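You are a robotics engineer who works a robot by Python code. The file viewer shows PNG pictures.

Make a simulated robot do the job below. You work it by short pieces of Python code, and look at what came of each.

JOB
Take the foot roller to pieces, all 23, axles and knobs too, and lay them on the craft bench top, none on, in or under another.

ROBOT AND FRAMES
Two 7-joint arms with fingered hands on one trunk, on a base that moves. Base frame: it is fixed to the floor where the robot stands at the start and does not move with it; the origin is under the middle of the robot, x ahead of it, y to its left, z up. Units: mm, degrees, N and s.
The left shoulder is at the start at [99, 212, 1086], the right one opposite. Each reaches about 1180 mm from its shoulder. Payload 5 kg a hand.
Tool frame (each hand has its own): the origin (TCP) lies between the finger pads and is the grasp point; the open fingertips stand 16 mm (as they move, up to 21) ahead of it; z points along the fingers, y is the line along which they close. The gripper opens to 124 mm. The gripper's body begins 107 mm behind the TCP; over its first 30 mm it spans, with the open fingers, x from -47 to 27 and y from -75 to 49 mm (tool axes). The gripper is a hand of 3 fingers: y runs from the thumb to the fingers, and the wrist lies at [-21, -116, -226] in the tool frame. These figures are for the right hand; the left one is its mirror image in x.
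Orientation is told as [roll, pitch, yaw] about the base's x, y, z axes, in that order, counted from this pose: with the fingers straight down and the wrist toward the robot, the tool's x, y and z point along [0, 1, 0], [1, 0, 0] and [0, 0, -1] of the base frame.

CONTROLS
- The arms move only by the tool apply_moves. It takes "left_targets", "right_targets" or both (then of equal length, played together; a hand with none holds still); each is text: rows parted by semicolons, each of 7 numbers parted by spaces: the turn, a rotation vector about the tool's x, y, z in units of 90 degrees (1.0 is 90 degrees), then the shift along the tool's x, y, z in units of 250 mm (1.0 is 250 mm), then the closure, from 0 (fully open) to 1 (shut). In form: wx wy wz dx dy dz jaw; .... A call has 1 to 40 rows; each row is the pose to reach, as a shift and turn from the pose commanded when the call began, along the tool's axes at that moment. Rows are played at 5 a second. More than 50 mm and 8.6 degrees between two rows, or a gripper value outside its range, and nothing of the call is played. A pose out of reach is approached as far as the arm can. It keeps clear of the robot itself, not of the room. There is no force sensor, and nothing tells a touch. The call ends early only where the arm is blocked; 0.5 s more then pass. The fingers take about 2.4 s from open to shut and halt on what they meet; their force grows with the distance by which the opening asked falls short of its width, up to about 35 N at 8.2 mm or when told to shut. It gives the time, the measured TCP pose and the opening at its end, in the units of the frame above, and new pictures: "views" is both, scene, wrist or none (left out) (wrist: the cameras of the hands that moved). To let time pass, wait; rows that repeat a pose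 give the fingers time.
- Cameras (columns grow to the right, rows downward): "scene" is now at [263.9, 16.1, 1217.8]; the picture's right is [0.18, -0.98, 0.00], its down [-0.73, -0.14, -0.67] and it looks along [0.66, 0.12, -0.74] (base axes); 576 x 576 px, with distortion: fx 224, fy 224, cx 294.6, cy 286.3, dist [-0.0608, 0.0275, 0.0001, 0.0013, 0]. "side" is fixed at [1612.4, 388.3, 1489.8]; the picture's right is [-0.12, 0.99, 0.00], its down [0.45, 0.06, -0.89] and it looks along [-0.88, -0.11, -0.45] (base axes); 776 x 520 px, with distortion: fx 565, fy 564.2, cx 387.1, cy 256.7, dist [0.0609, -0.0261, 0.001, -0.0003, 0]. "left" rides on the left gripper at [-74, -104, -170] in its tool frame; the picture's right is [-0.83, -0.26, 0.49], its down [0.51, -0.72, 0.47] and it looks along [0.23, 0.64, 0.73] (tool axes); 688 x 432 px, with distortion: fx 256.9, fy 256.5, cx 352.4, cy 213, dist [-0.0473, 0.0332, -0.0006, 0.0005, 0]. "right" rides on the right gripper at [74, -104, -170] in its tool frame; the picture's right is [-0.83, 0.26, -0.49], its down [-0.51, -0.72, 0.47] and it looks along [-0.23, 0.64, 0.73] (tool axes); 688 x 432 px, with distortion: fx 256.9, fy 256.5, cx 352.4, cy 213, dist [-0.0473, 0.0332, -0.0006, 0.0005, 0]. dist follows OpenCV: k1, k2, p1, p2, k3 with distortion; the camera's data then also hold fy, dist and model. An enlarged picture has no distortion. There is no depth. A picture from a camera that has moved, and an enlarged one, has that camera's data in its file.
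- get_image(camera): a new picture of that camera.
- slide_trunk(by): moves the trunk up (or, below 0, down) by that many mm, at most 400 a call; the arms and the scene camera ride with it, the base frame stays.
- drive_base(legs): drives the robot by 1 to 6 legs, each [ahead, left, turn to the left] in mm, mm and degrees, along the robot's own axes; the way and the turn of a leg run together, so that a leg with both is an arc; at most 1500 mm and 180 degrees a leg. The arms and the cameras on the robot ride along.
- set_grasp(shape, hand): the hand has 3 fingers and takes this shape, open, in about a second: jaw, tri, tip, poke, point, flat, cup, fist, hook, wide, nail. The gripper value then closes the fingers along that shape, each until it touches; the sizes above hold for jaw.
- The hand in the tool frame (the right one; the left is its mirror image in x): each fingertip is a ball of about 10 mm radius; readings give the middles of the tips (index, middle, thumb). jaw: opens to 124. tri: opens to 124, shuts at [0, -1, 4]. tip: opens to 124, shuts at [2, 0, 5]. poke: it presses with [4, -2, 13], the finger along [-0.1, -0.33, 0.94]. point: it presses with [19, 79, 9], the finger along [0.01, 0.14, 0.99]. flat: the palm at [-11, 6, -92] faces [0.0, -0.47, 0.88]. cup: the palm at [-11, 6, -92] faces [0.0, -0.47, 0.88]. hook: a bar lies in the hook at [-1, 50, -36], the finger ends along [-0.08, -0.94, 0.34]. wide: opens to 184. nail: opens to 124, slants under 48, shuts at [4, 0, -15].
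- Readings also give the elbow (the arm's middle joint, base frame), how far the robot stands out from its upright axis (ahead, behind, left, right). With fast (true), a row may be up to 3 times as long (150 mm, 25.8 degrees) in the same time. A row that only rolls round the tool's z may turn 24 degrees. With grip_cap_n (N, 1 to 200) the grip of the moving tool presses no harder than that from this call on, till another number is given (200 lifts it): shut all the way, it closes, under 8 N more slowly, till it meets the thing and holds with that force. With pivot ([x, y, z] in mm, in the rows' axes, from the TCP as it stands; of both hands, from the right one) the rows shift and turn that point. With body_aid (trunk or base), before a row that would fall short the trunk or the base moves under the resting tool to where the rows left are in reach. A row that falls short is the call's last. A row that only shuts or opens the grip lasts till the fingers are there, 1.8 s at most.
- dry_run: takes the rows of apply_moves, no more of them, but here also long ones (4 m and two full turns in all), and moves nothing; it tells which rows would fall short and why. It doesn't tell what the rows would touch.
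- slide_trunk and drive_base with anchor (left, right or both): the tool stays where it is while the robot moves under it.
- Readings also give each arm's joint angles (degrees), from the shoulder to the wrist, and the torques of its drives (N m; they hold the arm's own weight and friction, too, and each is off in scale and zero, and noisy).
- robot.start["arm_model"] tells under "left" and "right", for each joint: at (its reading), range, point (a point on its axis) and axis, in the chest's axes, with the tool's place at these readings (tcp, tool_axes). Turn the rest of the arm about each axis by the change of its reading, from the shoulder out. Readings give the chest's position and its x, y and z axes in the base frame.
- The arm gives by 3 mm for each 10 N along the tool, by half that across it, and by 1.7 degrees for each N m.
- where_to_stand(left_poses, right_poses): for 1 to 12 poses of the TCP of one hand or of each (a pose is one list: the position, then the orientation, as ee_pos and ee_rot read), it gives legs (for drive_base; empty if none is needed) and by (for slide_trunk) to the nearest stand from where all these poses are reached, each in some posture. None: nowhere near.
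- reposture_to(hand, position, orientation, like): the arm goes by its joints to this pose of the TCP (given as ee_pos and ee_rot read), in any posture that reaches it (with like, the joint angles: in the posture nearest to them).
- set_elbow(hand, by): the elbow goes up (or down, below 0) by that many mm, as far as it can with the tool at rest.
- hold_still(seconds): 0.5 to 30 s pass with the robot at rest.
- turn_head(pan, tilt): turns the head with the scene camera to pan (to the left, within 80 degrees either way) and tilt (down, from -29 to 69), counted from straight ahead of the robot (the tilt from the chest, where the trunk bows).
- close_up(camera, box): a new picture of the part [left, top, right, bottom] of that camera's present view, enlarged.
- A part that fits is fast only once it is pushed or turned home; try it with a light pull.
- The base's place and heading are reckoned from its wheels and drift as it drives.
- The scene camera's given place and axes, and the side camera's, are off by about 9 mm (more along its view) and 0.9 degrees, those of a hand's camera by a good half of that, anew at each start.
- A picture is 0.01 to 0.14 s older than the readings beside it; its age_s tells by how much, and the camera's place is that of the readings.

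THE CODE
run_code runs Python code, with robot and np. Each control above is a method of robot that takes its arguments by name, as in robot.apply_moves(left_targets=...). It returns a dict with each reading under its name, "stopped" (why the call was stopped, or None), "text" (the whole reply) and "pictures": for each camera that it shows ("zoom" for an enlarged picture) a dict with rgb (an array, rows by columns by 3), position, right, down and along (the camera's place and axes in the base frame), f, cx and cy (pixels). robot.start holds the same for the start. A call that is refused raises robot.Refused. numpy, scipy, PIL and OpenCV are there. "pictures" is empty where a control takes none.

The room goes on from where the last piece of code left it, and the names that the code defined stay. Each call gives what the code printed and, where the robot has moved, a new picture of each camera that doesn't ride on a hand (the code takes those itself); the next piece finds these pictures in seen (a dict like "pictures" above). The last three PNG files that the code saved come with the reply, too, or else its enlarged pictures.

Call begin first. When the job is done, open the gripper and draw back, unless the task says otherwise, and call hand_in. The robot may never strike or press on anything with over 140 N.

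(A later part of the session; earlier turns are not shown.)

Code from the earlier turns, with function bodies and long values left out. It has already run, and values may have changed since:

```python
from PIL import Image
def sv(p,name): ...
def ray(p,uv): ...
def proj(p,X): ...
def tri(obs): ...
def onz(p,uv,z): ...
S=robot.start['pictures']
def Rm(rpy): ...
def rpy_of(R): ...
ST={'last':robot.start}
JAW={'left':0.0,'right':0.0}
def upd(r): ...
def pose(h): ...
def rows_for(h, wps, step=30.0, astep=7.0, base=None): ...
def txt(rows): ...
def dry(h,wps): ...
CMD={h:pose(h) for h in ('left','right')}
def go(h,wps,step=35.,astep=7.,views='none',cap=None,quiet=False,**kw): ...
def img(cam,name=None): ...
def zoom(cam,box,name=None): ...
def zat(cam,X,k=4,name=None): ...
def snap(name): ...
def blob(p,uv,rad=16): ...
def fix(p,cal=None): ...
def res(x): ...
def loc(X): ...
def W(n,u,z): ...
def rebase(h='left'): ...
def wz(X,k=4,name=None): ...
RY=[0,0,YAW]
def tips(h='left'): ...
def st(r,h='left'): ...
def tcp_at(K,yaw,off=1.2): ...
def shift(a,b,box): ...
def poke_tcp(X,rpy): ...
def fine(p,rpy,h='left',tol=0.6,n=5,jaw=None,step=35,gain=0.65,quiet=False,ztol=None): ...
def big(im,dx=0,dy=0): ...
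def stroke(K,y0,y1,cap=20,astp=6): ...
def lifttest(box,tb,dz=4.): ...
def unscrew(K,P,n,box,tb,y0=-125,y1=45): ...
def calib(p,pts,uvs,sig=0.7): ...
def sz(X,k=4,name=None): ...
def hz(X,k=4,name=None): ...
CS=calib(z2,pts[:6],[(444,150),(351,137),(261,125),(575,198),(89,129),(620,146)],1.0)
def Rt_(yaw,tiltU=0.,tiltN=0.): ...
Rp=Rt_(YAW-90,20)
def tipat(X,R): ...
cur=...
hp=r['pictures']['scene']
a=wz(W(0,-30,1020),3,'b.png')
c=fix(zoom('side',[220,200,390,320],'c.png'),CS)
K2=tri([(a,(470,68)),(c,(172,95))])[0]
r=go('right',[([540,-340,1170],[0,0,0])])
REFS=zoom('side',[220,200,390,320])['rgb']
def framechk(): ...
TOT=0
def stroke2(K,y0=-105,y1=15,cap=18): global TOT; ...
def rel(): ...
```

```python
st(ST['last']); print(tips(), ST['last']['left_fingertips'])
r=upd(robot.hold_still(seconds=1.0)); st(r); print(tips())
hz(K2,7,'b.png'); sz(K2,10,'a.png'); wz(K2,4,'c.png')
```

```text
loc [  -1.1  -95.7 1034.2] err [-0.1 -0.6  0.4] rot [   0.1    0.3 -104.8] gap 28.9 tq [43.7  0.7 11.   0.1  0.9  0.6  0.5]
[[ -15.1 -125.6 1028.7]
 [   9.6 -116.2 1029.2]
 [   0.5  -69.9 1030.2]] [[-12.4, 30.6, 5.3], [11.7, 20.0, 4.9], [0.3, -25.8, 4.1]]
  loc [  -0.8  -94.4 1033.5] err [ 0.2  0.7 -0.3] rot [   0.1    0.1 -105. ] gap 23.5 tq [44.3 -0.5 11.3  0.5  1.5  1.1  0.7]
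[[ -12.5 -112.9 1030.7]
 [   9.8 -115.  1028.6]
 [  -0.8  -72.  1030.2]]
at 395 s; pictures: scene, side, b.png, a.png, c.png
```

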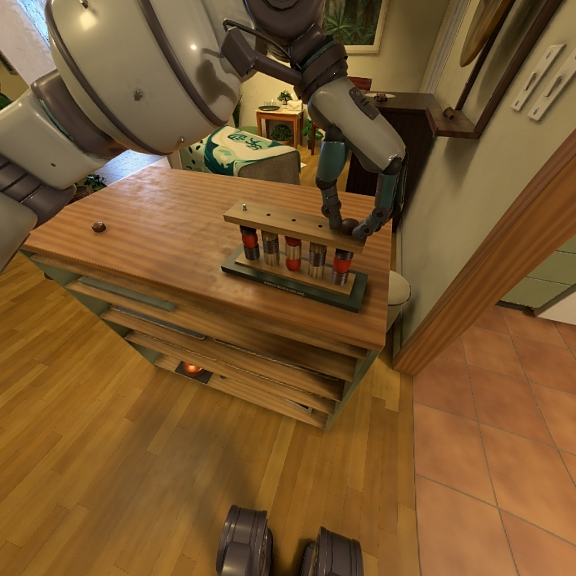

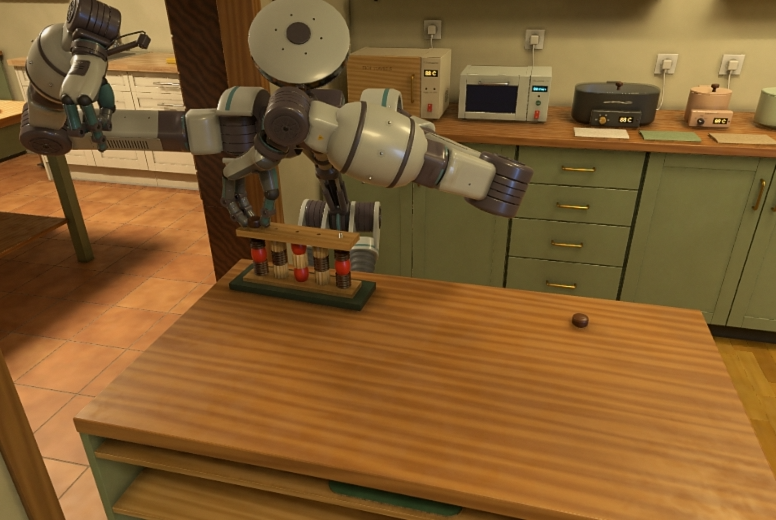

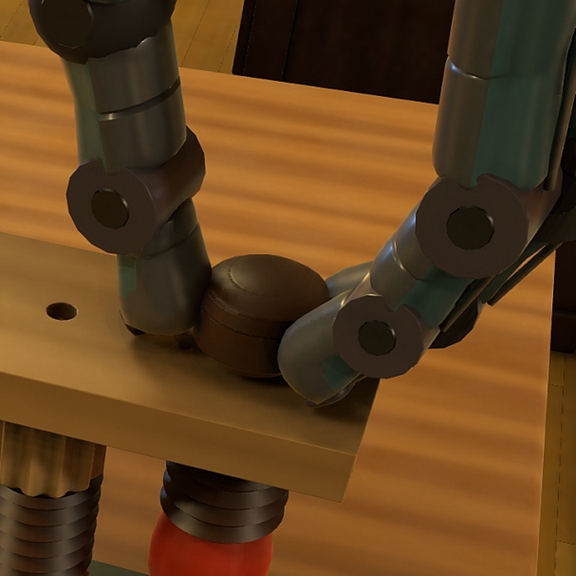

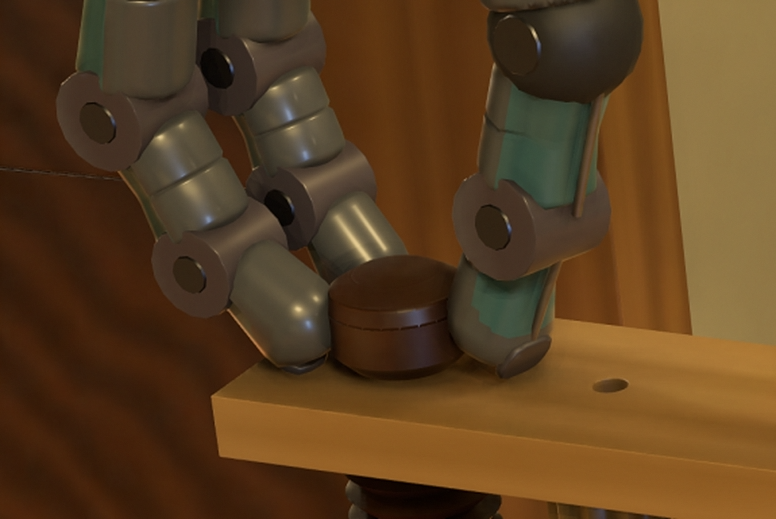

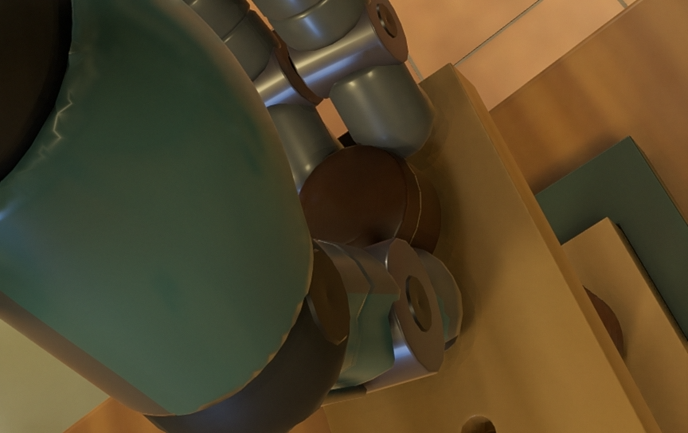

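```python
def shut(cap,h='left',n=6): return go(h,[(None,None,1.0)]*n,cap=cap,quiet=True)
def stroke2(K,y0=-105,y1=15,cap=18,skip=False):
    global TOT
    if not skip:
        go('left',[(tcp_at(K,y0)+[0,0,4],[0,0,y0],0.57),(None,None)],step=15,astep=8,quiet=True)
        fine(tcp_at(K,y0),[0,0,y0],step=3,n=3,tol=0.9,quiet=True)
    r=shut(cap); g0=r['left_finger_gap']
    assert 17<g0<27,g0
    n=int(abs(y1-y0)/5)
    r=go('left',[(tcp_at(K,y),[0,0,y]) for y in np.linspace(y0,y1,n+1)][1:]+[(None,None)],astep=8,quiet=True); st(r)
    TOT+=y1-y0
    s1,s2,cur=framechk(); print('  TOT',TOT,'gap0',g0,'frame',s1,s2,'tips',np.array(r['left_fingertips']).ravel())
    ok=r['left_finger_gap']>15.5 and np.abs(s1[:2]).max()<7 and np.abs(s2[:2]).max()<6
    return ok,cur
for i in range(4):
    ok,cur=stroke2(K2+[0,0,0.3],cap=25 if i==0 else 18,skip=(i==0))
    if not ok: print('check'); break
    rel()
Image.fromarray(cur).save('a.png'); hz(K2,7,'b.png')
```

```text
loc [  -1.5  -96.1 1033.6] err [ 0.6  0.7 -0.5] rot [ 0.1 -0.1 14.9] gap 23.0 tq [40.4 -0.5  9.9 -4.7  0.3 -0.1  0.5]
  TOT 120 gap0 23.2 frame [ 0.8 -1.1  0.9] [ 0.5 -0.8  0.9] tips [-11.9  20.7   2.7  12.9  19.    5.    0.3 -19.4   3.2]
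  loc [  -0.6  -97.6 1033.8] err [ 1.5 -0.8 -0.3] rot [-0.4 -0.2 14.9] gap 22.0 tq [40.2  0.1  9.9 -5.5 -0.1 -0.5  0.4]
  TOT 240 gap0 20.9 frame [ 1.9 -1.8  0.8] [ 0.8 -1.4  0.9] tips [-11.5  17.5   4.5  13.   21.    4.    0.2 -20.3   3.5]
  loc [  -0.5  -96.3 1034.8] err [1.7 0.5 0.7] rot [-0.2 -0.3 14.8] gap 18.9 tq [41.5 -0.8 10.7 -6.  -0.4 -0.1  0.5]
  TOT 360 gap0 19.8 frame [ 0.7 -2.5  0.9] [ 0.2 -1.6  0.9] tips [-13.5  17.5   5.1  12.9  19.8   4.4  -1.1 -21.5   2.4]
  loc [  -0.9  -97.1 1035.3] err [ 1.2 -0.3  1.2] rot [ 0.  -0.5 15.2] gap 21.1 tq [40.3 -0.1 10.4 -6.2 -0.9 -0.5  0.5]
  TOT 480 gap0 25.2 frame [ 3.4 -0.6  0.9] [ 0.8 -1.1  0.9] tips [-11.9  20.8   4.1  12.   18.9   6.1  -1.2 -20.2   3.3]
at 451 s; pictures: scene, side, a.png, b.png
```

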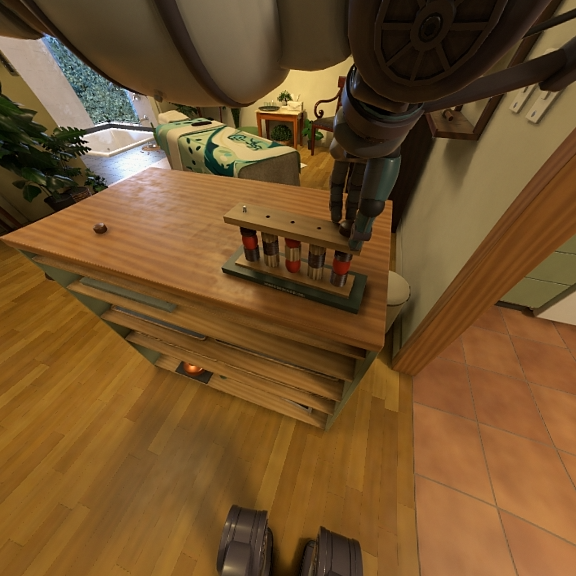

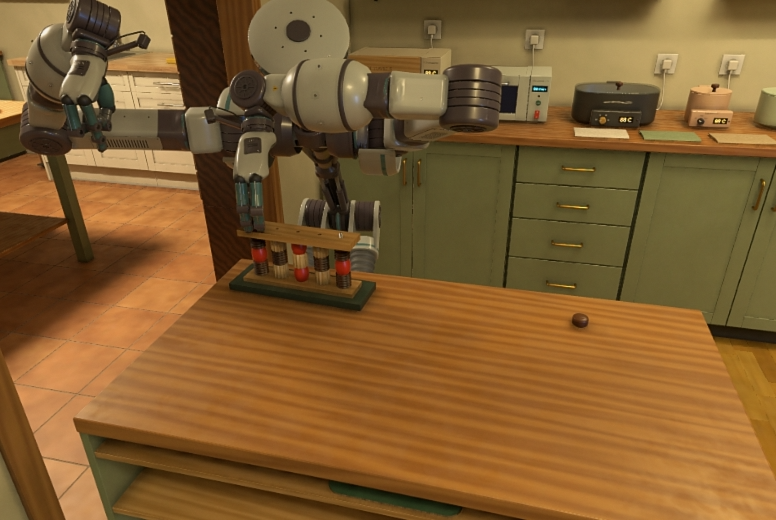

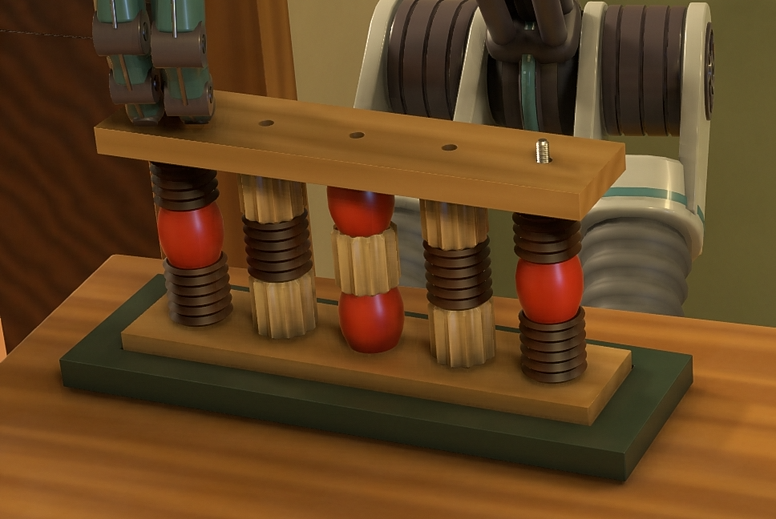

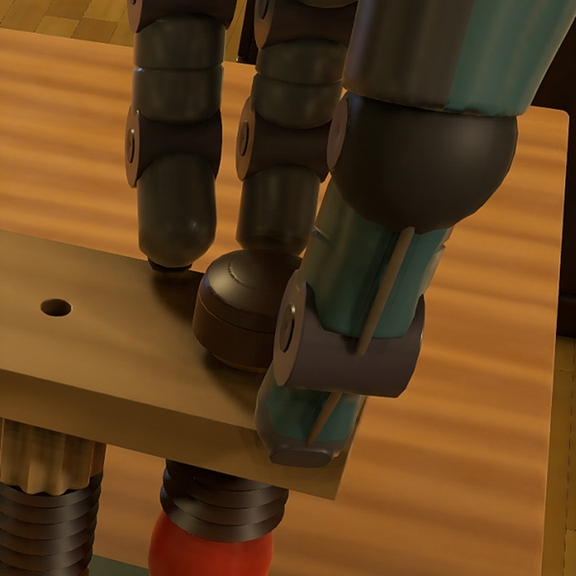

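```python
for i in range(6):
    ok,cur=stroke2(K2+[0,0,max(0.3,TOT/360-1.8)],cap=15)
    if not ok: print('check'); break
    rel()
if ok:
    go('left',[(tcp_at(K2,-105)+[0,0,8],[0,0,-105],0.57),(None,None)],step=15,astep=8,quiet=True)
sz(K2,10,'b.png'); Image.fromarray(cur).save('a.png')
```

```text
loc [  -2.6  -98.4 1033.2] err [-0.4 -1.7 -0.9] rot [-0.3 -0.3 14.9] gap 19.0 tq [41.2  0.1 10.4 -6.2 -0.4 -0.3  0.4]
  TOT 600 gap0 18.7 frame [ 8.  -3.2  0.9] [1.1 0.  0.7] tips [-13.4  14.6   5.4  13.5  18.7   5.1  -1.2 -18.9   2.5]
check
at 464 s; pictures: scene, side, b.png, a.png
```

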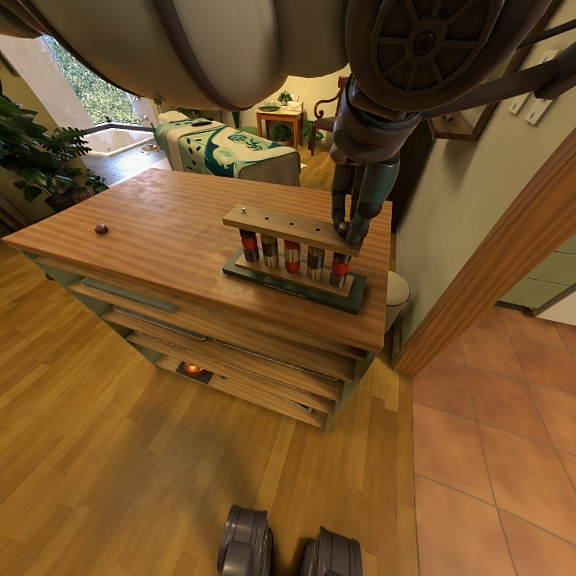

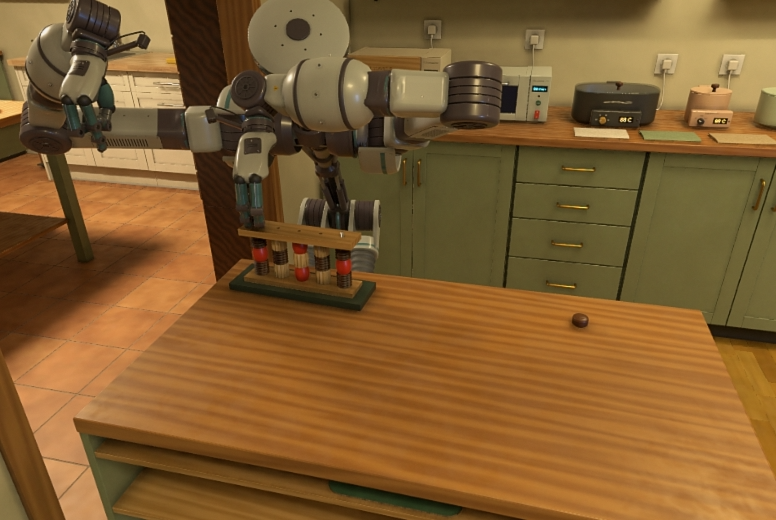

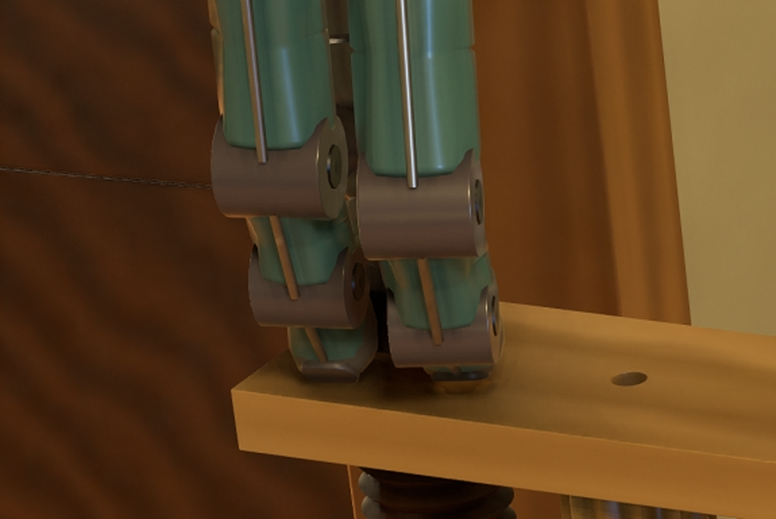

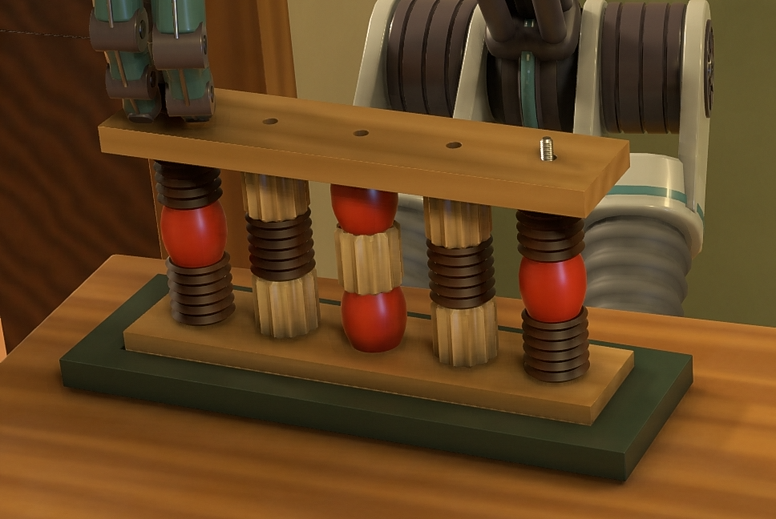

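```python
rel()
go('left',[(tcp_at(K2,-100)+[0,0,10],[0,0,-100],0.57),(None,None)],step=15,astep=8,quiet=True)
print(framechk()[:2])
def knobloc(K):
    a=wz(K-[0,0,5],5); c=sz(K-[0,0,5],12); b=hz(K-[0,0,5],9)
    sv(a,'a.png'); sv(c,'c.png'); sv(b,'b.png'); return a,b,c
a,b,c=knobloc(K2)
```

```text
(array([6.2, 0.4, 0.8]), array([ 3.1, -0.1,  1. ]))
at 469 s; pictures: scene, side, a.png, c.png, b.png
```

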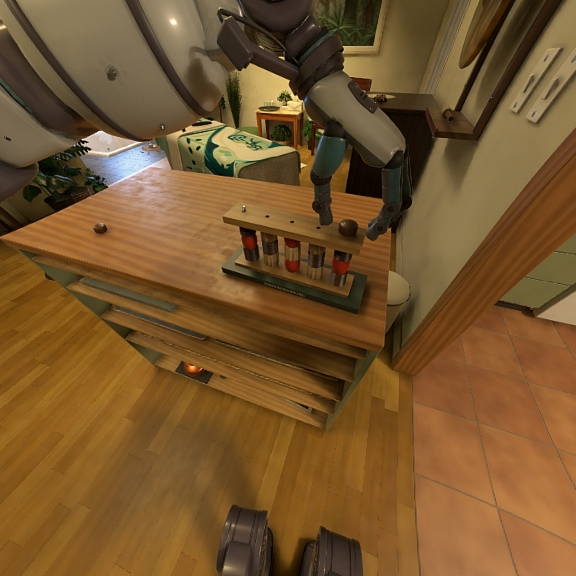

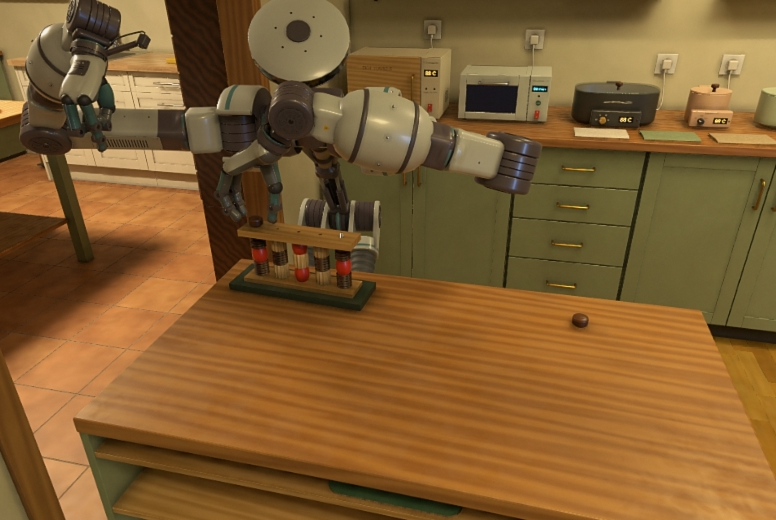

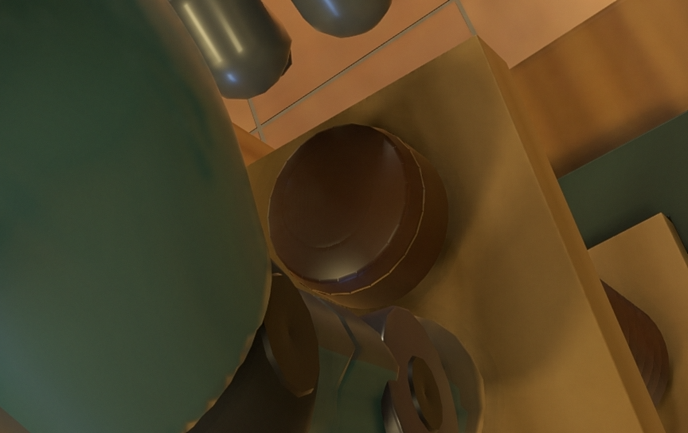

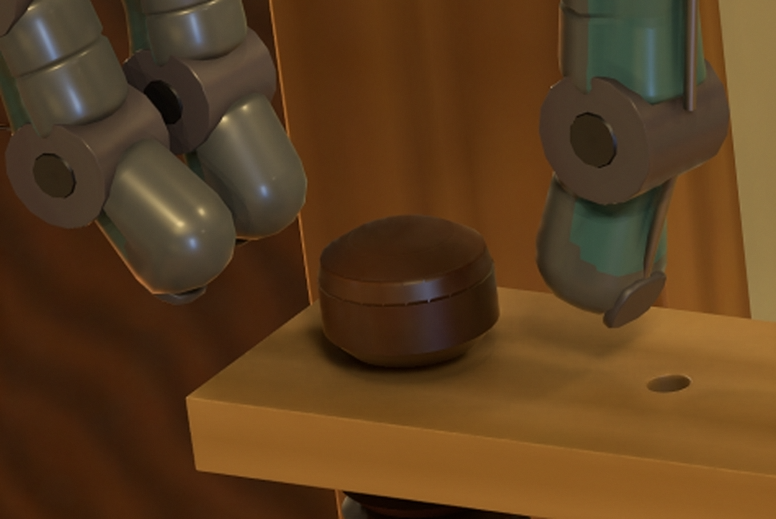

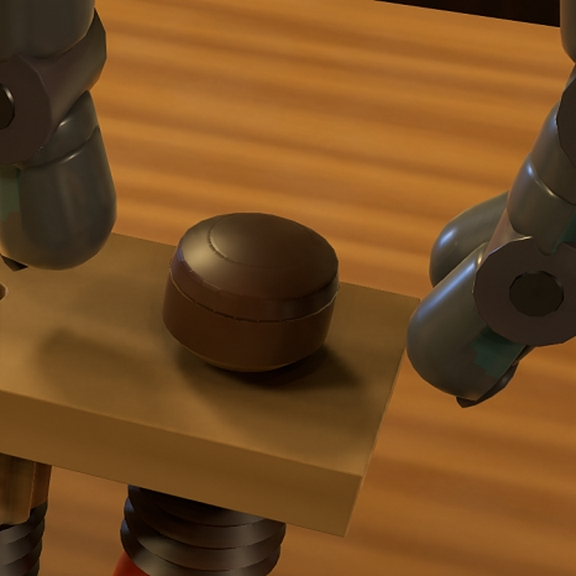

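```python
X,e=tri([(a,(358,216)),(b,(251,294)),(c,(409,291))]); print(loc(X),e)
K2=W(loc(X)[0],loc(X)[1]-0.7,1033.8)
REFS=zoom('side',[220,200,390,320])['rgb']
for i in range(5):
    ok,cur=stroke2(K2+[0,0,max(0.5,TOT/360-1.8)],cap=15)
    if not ok: print('check'); break
    rel()
if ok:
    go('left',[(tcp_at(K2,-100)+[0,0,10],[0,0,-100],0.57),(None,None)],step=15,astep=8,quiet=True)
a,b,c=knobloc(K2)
```

```text
[   0.5  -93.6 1029. ] [0.8, 0.9, 0.7]
  loc [  -1.1  -95.2 1035.2] err [-0.5 -0.4  0.9] rot [-0.1  0.  15.3] gap 17.8 tq [42.8  0.4 10.7 -7.1 -0.9 -0.6  0.5]
  TOT 720 gap0 19.3 frame [ 0.7 -2.5  0.9] [-0.1 -0.9  1. ] tips [-11.8  14.5   3.5  11.8  16.2   4.   -0.4 -18.6   2.1]
  loc [   0.3  -95.7 1034. ] err [ 0.9 -0.9 -0.3] rot [ 0.  -0.2 14.6] gap 17.8 tq [40.3  1.8  9.7 -5.7 -0.3 -0.9  0.4]
  TOT 840 gap0 18.1 frame [ 0.5 -0.2  0.9] [-0.  -0.1  1. ] tips [-13.   18.2   5.9  12.3  19.    4.9  -0.8 -22.1   3.7]
  loc [   0.6  -94.2 1034.6] err [1.2 0.6 0.3] rot [ 0.2  0.  15.2] gap 21.3 tq [40.  -0.1 10.  -6.6 -0.5 -0.6  0.4]
  TOT 960 gap0 21.5 frame [-0.1 -0.3  0.9] [-0.2 -0.2  1. ] tips [-12.   19.3   5.5  13.2  17.9   4.1  -0.9 -20.3   3. ]
  loc [  -0.9  -96.  1034.7] err [-0.4 -1.2  0. ] rot [ 0.2 -0.4 15.2] gap 21.2 tq [41.5 -0.2 10.5 -7.  -0.7 -0.6  0.4]
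  TOT 1080 gap0 20.2 frame [ 2.1 -3.   0.9] [-0.3 -1.1  0.9] tips [-11.2  18.1   4.9  13.   18.6   4.3   0.2 -21.9   2.8]
  loc [  -2.1  -95.7 1035.5] err [-1.6 -0.9  0.5] rot [ 0.1 -0.2 15.1] gap 19.1 tq [40.7  1.5 10.1 -6.6 -0.7 -0.6  0.3]
  TOT 1200 gap0 20.9 frame [ 1.1 -2.5  0.9] [-0.1 -0.9  1. ] tips [-12.9  16.9   4.9  13.   19.7   4.8  -0.5 -20.5   2.5]
at 543 s; pictures: scene, side, a.png, c.png, b.png
```

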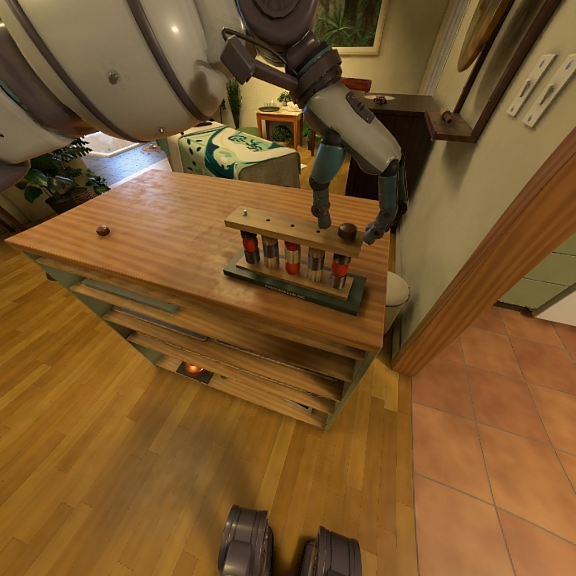

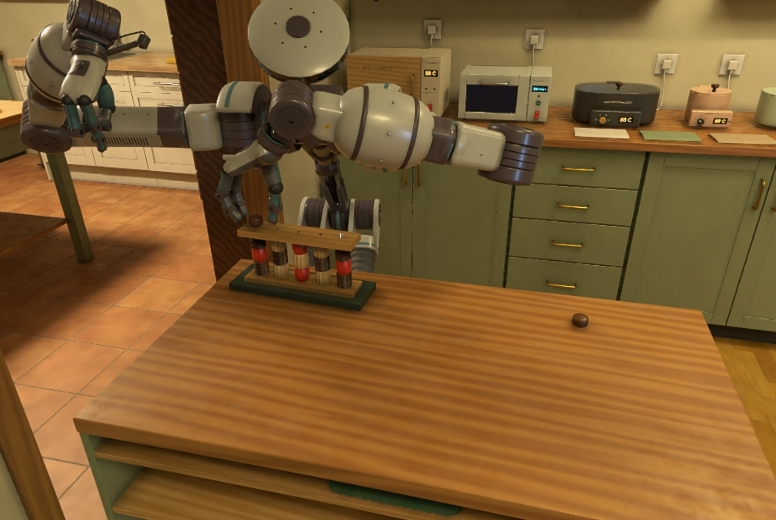

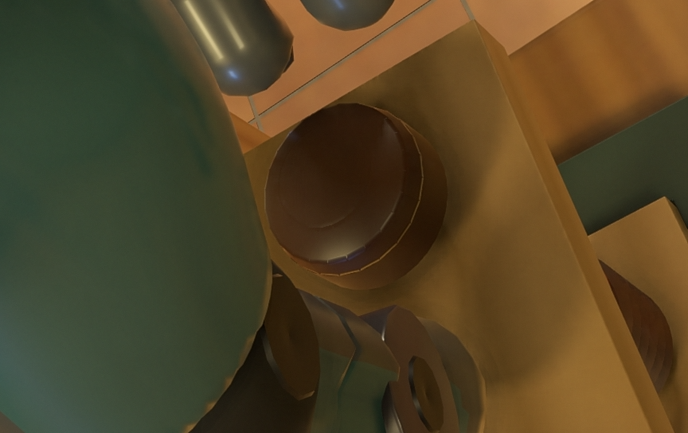

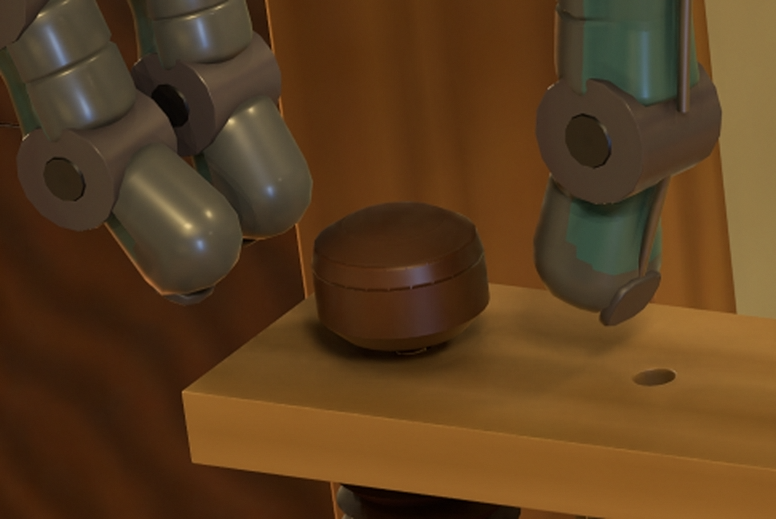

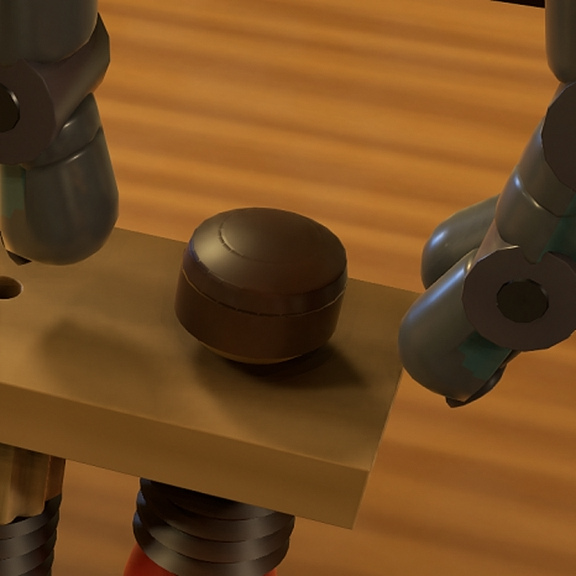

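```python
X,e=tri([(a,(356,197)),(b,(262,287)),(c,(402,279))]); print(loc(X),e)
K2=W(loc(X)[0]-0.3,loc(X)[1]-0.4,1033.8)
for i in range(3):
    ok,cur=stroke2(K2+[0,0,max(0.5,TOT/360-1.5)],cap=15)
    if not ok: print('check'); break
    if i<2: rel()
if ok:
    P,s_,a_,b_=lifttest([228,205,293,250],(400,250,700,460))
    Image.fromarray(np.vstack([a_,b_])).save('a.png'); hz(K2,8,'b.png')
```

```text
[   0.8  -93.7 1030.6] [0.9, 0.7, 0.8]
  loc [  -1.2  -95.2 1036. ] err [-0.6 -0.6  0.4] rot [-0.1 -0.1 15. ] gap 18.6 tq [40.9  0.3 10.2 -6.3 -0.7 -0.4  0.4]
  TOT 1320 gap0 18.4 frame [ 1.2 -3.1  0.9] [-0.2 -1.1  0.9] tips [-11.7  17.9   4.8  13.   18.6   5.1   0.3 -21.7   3.4]
  loc [  -0.9  -95.6 1036.3] err [-0.3 -1.   0.3] rot [ 0.1 -0.2 14.9] gap 21.5 tq [40.9  0.7 10.  -6.7 -0.9 -1.   0.4]
  TOT 1440 gap0 22.0 frame [ 1.9 -3.9  0.8] [-0.6 -0.8  0.8] tips [-11.5  18.3   4.8  11.4  19.9   3.9   0.2 -21.7   3.2]
  loc [  -1.1  -95.7 1037.1] err [-0.5 -1.1  0.8] rot [ 0.2 -0.3 15.3] gap 20.3 tq [39.9  0.6  9.1 -6.  -0.1 -1.1  0.3]
  TOT 1560 gap0 22.9 frame [ 0.9 -2.8  0.9] [-0.2 -1.1  1. ] tips [-12.2  18.4   5.3  13.3  19.6   3.5  -1.3 -22.4   3. ]
  loc [  -1.6  -95.8 1040.1] err [-1.  -1.2 -0.2] rot [ 0.3 -0.1 15.3] gap 21.4 tq [41.4  1.3 10.6 -7.3 -1.1 -0.9  0.4]
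  lift: tcp rose 3.0, rail shift px [0.2, -0.67, 0.97]
at 583 s; pictures: scene, side, a.png, b.png
```

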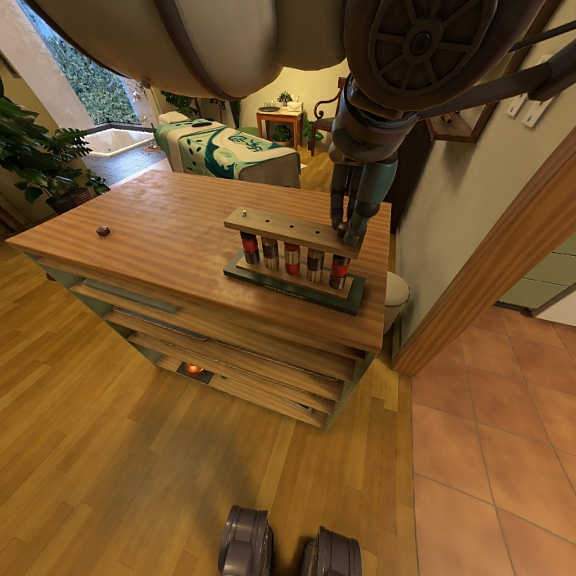

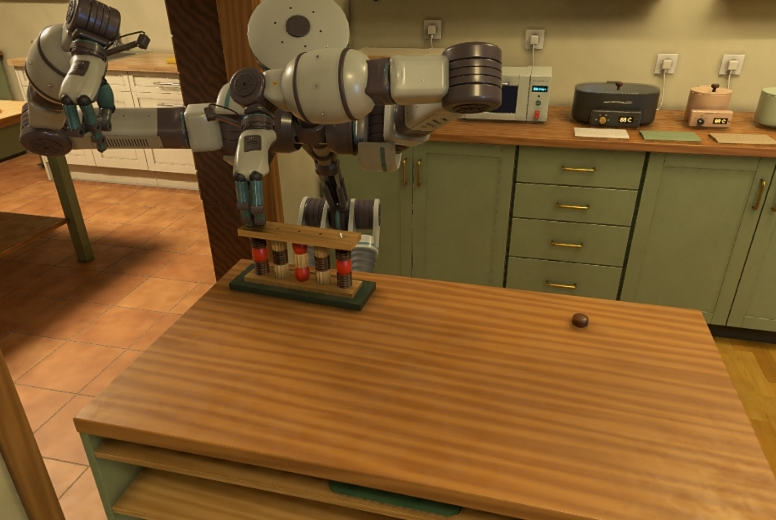

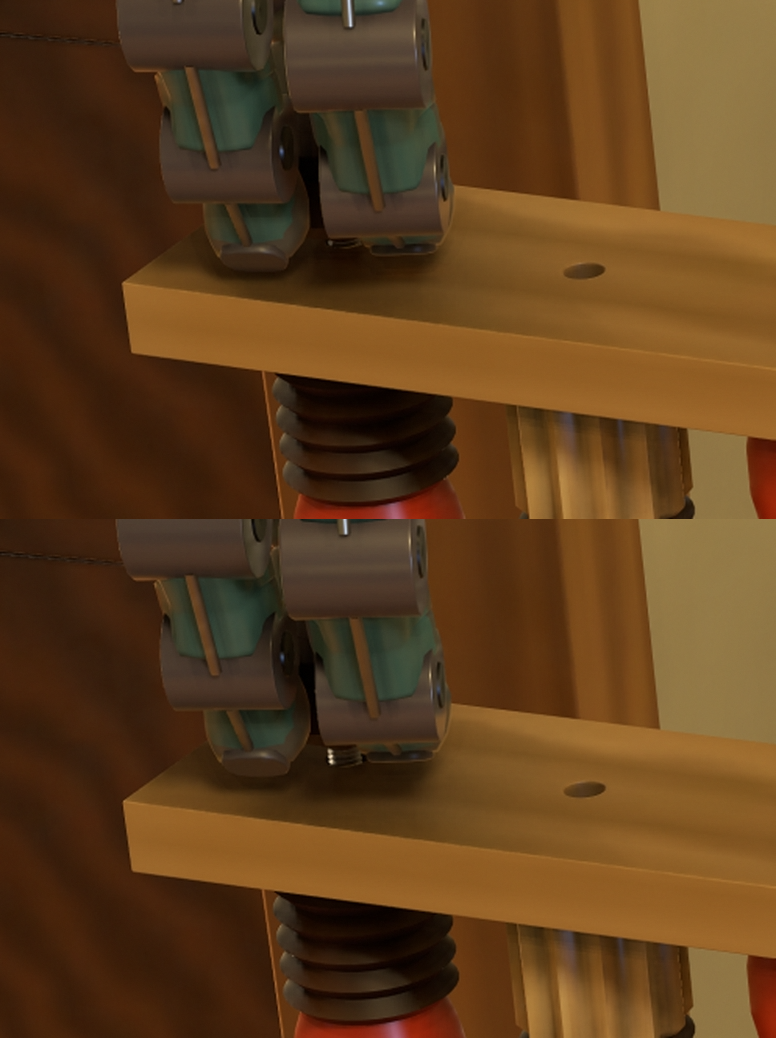

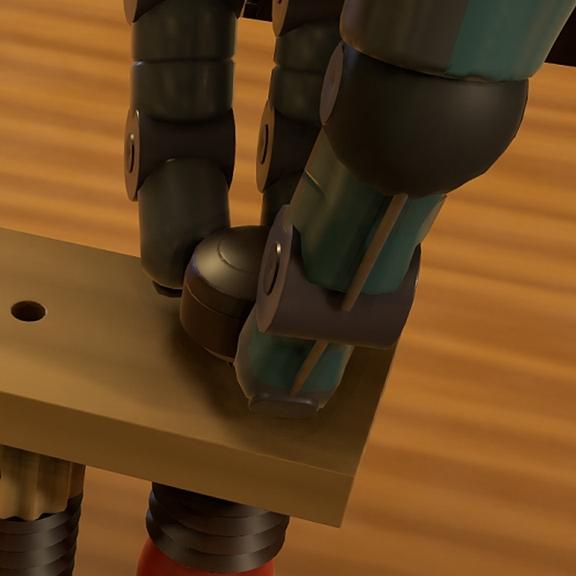

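```python
r=go('left',[(P+[0,0,8],None,None,1),(None,None)],quiet=True); st(r); s1,s2,cur=framechk(); print(s1,s2)
if abs(s2[1])<2.5:
    r=go('left',[(P+[0,0,18],None,None,1.5),(None,None)],quiet=True); st(r); s1,s2,cur=framechk(); print(s1,s2)
Image.fromarray(cur).save('a.png'); hz(K2,8,'b.png')
```

```text
loc [  -1.9  -94.  1044. ] err [-1.3  0.6 -0.3] rot [ 0.2 -0.2 15.3] gap 21.4 tq [40.8 -0.3 10.7 -8.2 -1.3 -0.2  0.5]
[-0.4  0.2  0.8] [0.1 0.  1. ]
  loc [  -1.6  -95.8 1053.6] err [-1.  -1.2 -0.7] rot [ 0.2 -0.2 15.2] gap 21.4 tq [41.4  0.2 10.9 -8.5 -1.3 -0.3  0.5]
[-0.4  0.2  0.8] [0.1 0.  1. ]
at 586 s; pictures: scene, side, a.png, b.png
```

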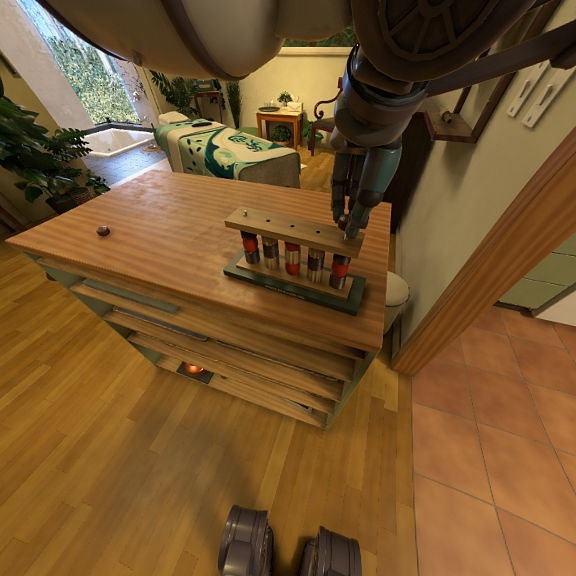

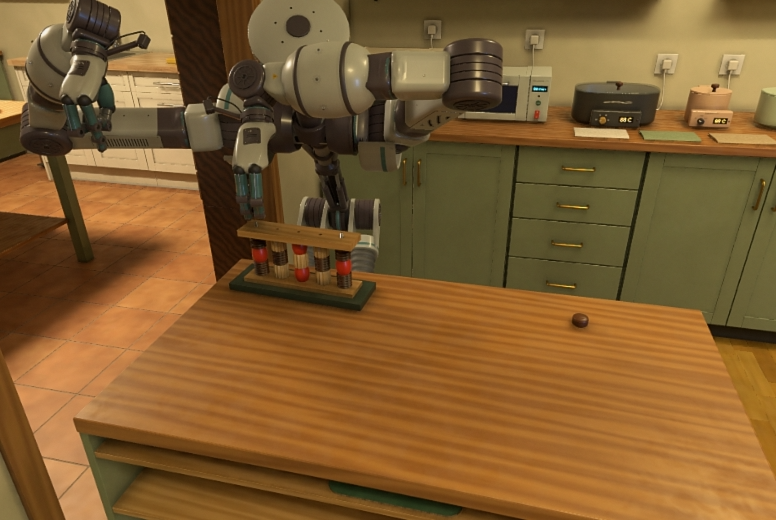

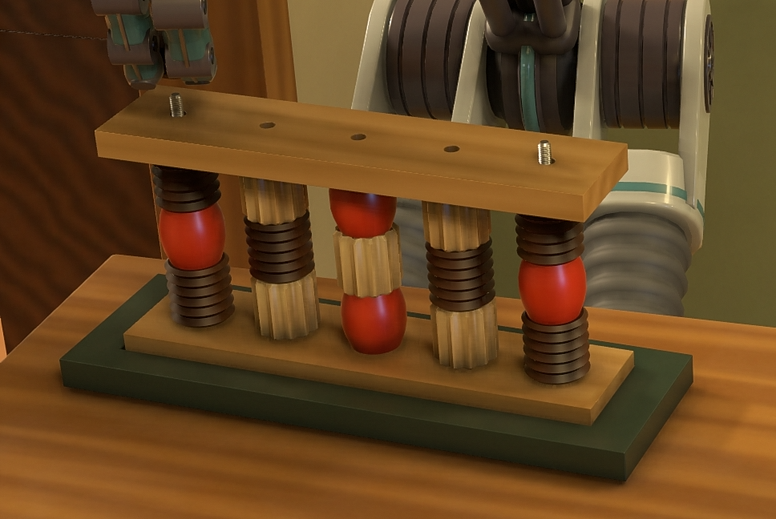

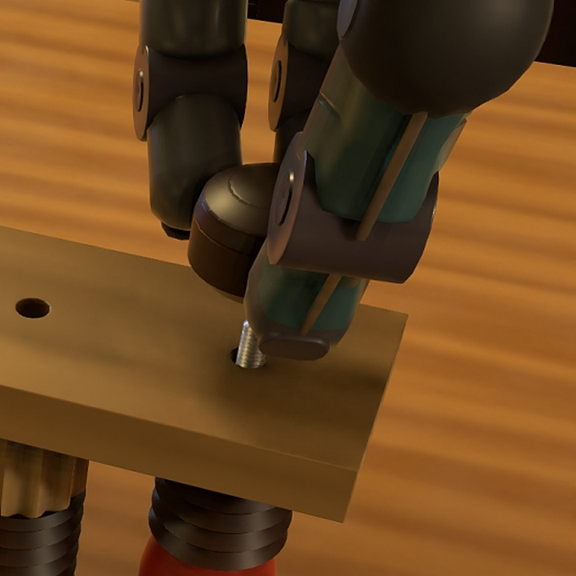

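```python
def setdown(xy,zc,R=None,h='left',opens=(0.76,0.68,0.58,0.58),up=35,below=1.5):
    # zc: TCP height at which contact is expected
    R=CMD[h][1] if R is None else R
    x,y=xy
    go(h,[([x,y,zc+25],R),([x,y,zc+6],None,None,8),(None,None)],quiet=True)
    e0=pose(h)[0][2]-(zc+6); 
    z=zc+6-e0  # command so that measured = nominal
    zs=[]
    for zt in np.arange(zc+3,zc-below-0.01,-1.5):
        r=go(h,[([x,y,zt-e0],None,None,1.5),(None,None)],quiet=True)
        zm=pose(h)[0][2]; zs.append((round(zt,1),round(zm,1)))
        if zm-zt>1.9 and zm<zc+3: break
    print('setdown',xy,zs,'gap',r[h+'_finger_gap'])
    go(h,[(None,None,o) for o in opens],quiet=True)
    go(h,[([x,y,zc+up],None,None,8)],quiet=True)
r=go('left',[(P+[0,0,60],None,None,10),([640,250,1090],[0,0,0]),([665,560,1000],None)],quiet=True)
setdown((665,560),896.5)
go('left',[([650,400,1080],None),(W(0,20,1110),RY)])
a=wz(W(0,0,1018),2.2,'a.png'); c=fix(zoom('side',[220,200,390,320],'c.png'),CS)
```

```text
setdown (665, 560) [(np.float64(899.5), np.float64(899.8)), (np.float64(898.0), np.float64(897.8)), (np.float64(896.5), np.float64(897.4)), (np.float64(895.0), np.float64(896.4))] gap 20.9
t603 left pos [ 599.2   96.  1110. ] err [ 0.2 -0.7  0. ] rot [  0.4  -0.1 -12. ] gap 51.7
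at 603 s; pictures: scene, side, a.png, c.png
```

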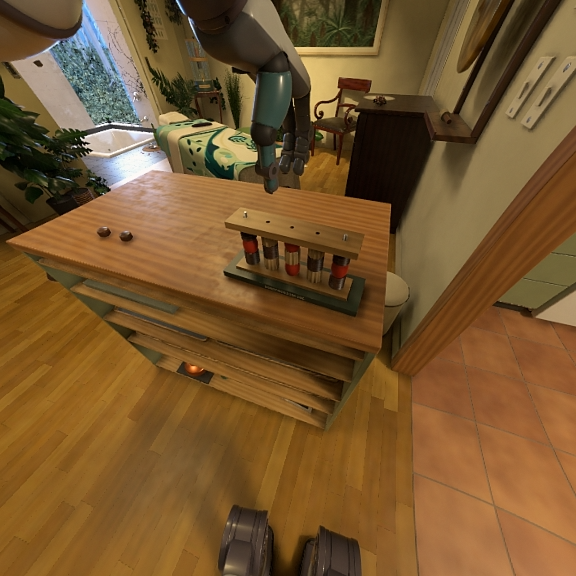

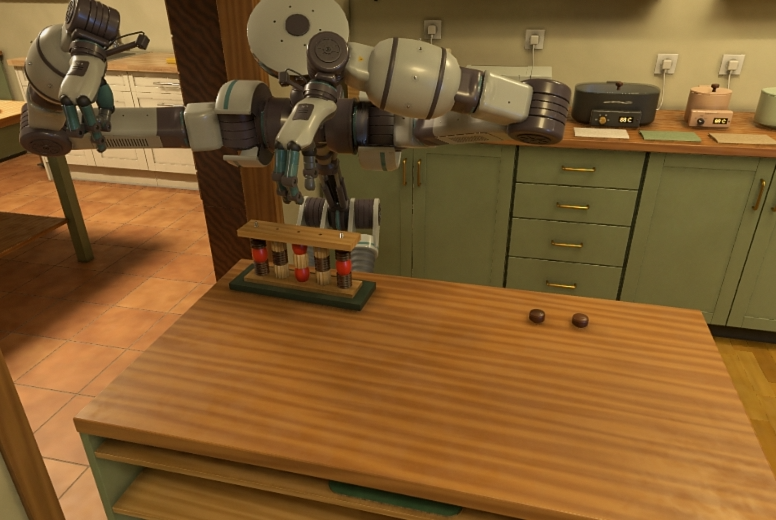

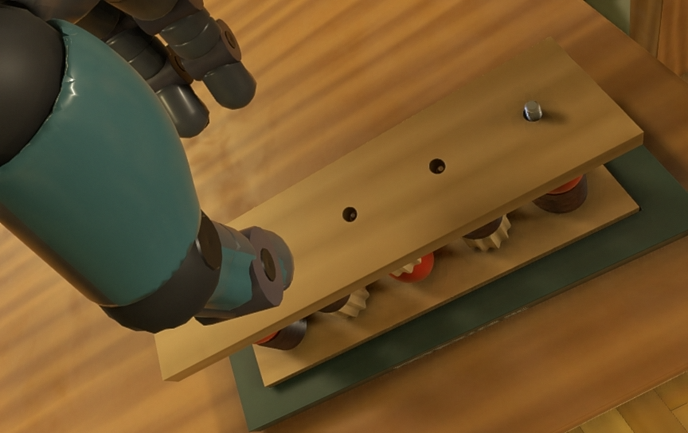

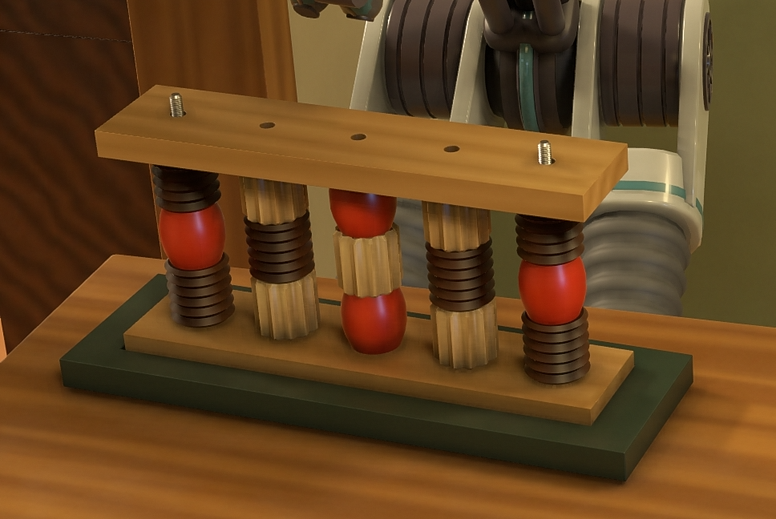

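```python
Xs=[]
for n,o in [('h2',[(a,(349,214)),(c,(359,137))]),('h3',[(a,(437,166)),(c,(267,125))]),('cNR',[(a,(643,132)),(c,(156,85))]),('cNL',[(a,(164,379)),(c,(627,144))])]:
    X,e=tri(o); print(n,loc(X),e); Xs.append(X)
G=W(loc(Xs[0])[0],loc(Xs[0])[1],1017.3)
fine(G+[0,0,30],RY,jaw=0.3,step=20,n=1); fine(G,RY,step=8,n=3)
r=shut(20); st(r); print(tips())
ims=[]
for dz in (3,8):
    r=go('left',[(G+[0,0,dz],None,None,1),(None,None)],quiet=True); st(r)
    s1,s2,cur=framechk(); print(s1,s2); ims.append(cur)
    if abs(s2[1])>2: break
Image.fromarray(np.vstack(ims)).save('a.png')
```

```text
h2 [  -2.3    2.7 1017.6] [0.2, 0.2]
h3 [  -1.8  -45.7 1017.4] [0.3, 0.3]
cNR [ -29.8 -122.8 1016.9] [0.1, 0.1]
cNL [ -32.7  126.3 1017.8] [0.2, 0.2]
fine t605 left loc [  -3.1    2.9 1047.3] err [-0.7  0.4  0. ] ang 0.4 n 1 gap 83.8
fine t608 left loc [  -2.3    3.1 1019.9] err [0.1 0.4 2.6] ang 0.3 n 3 gap 83.8
  loc [  -2.4    3.1 1019.6] err [-0.1  0.4  2.3] rot [  0.2  -0.1 -12. ] gap 51.8 tq [39.2 -2.  11.7 -3.9 -1.2  0.4  0.6]
[[  34.6   -9.7 1014.8]
 [  33.8   15.5 1014.6]
 [ -38.2    3.3 1016.2]]
  loc [  -3.4    2.5 1020.5] err [-1.1 -0.2  0.2] rot [  0.2  -0.1 -12. ] gap 51.8 tq [39.  -1.6 11.7 -4.7 -1.1  0.4  0.5]
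[ 0.2 -8.7  0.9] [-0.1 -0.3  1. ]
  loc [  -2.2    2.7 1025. ] err [ 0.1 -0.  -0.3] rot [  0.2  -0.1 -12. ] gap 51.9 tq [39.1 -1.6 11.7 -4.9 -1.4  0.2  0.5]
[-13.3 -20.1   0.7] [-0.1 -1.1  1. ]
at 613 s; pictures: scene, side, a.png
```

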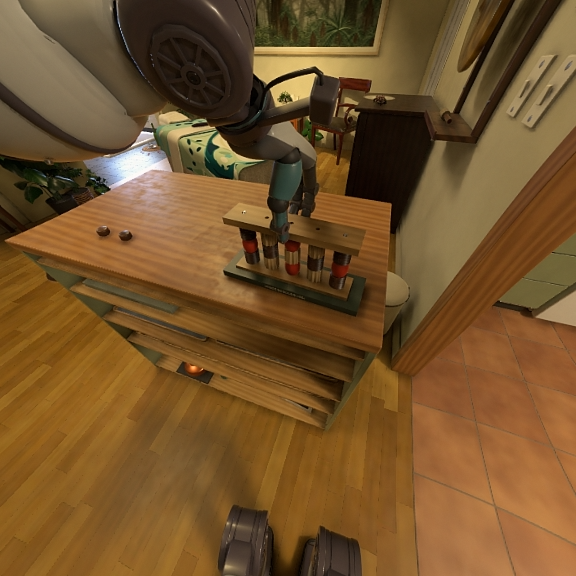

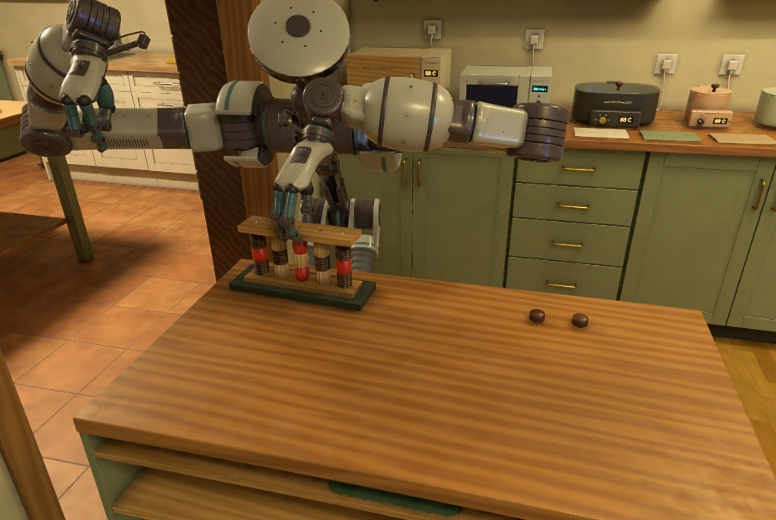

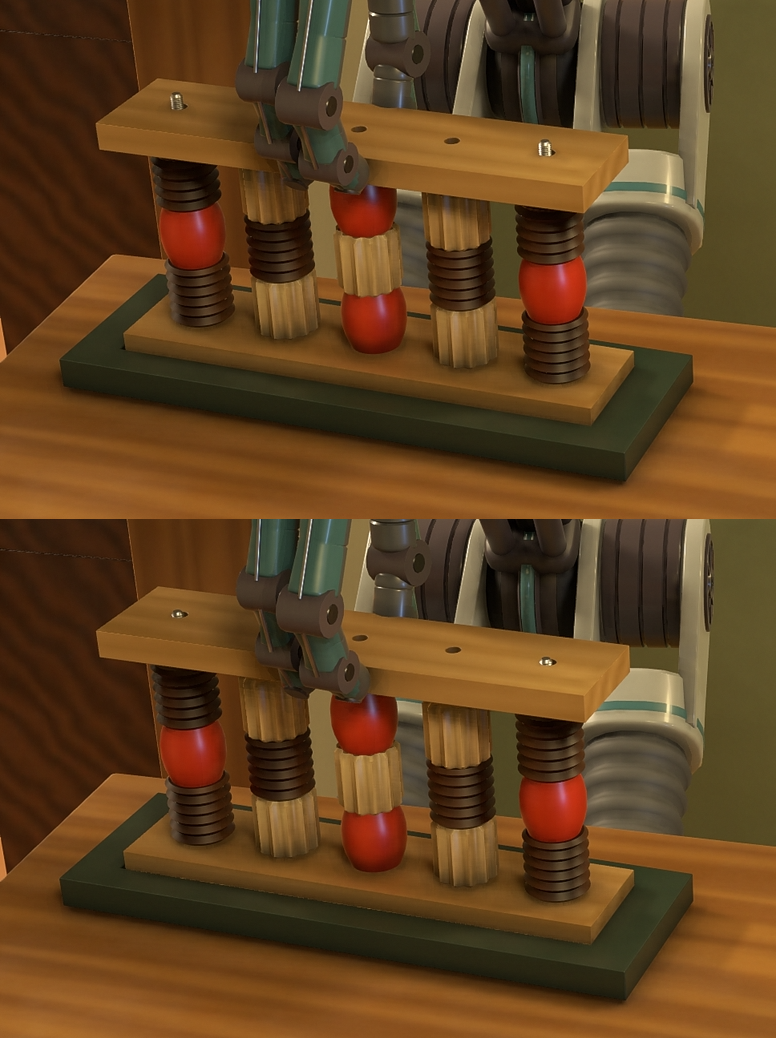

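```python
ims=[]
for dz in (16,24,40):
    r=go('left',[(G+[0,0,dz],None,None,1.5),(None,None)],quiet=True); st(r)
    s1,s2,cur=framechk(); print(s2); ims.append(cur)
    if abs(s2[1])>2.5: break
Image.fromarray(np.vstack(ims[-2:])).save('a.png'); hz(W(0,0,990),3,'b.png')
```

```text
loc [  -2.8    2.3 1034.3] err [-0.5 -0.4  1. ] rot [  0.1  -0.2 -12.1] gap 48.8 tq [36.5 -2.  10.8 -4.8 -0.9  0.4  0.5]
[-1.1 -1.3  0.8]
  loc [  -3.4    2.1 1041.1] err [-1.1 -0.6 -0.2] rot [  0.2  -0.2 -12.2] gap 48.9 tq [38.4 -1.8 11.6 -6.2 -1.2  0.4  0.6]
[ 0. -0.  1.]
  loc [  -2.9    3.5 1057.9] err [-0.6  0.8  0.6] rot [  0.3  -0.1 -11.9] gap 48.1 tq [39.1 -2.2 11.4 -7.  -1.4  0.4  0.6]
[0.1 0.  1. ]
at 620 s; pictures: scene, side, a.png, b.png
```

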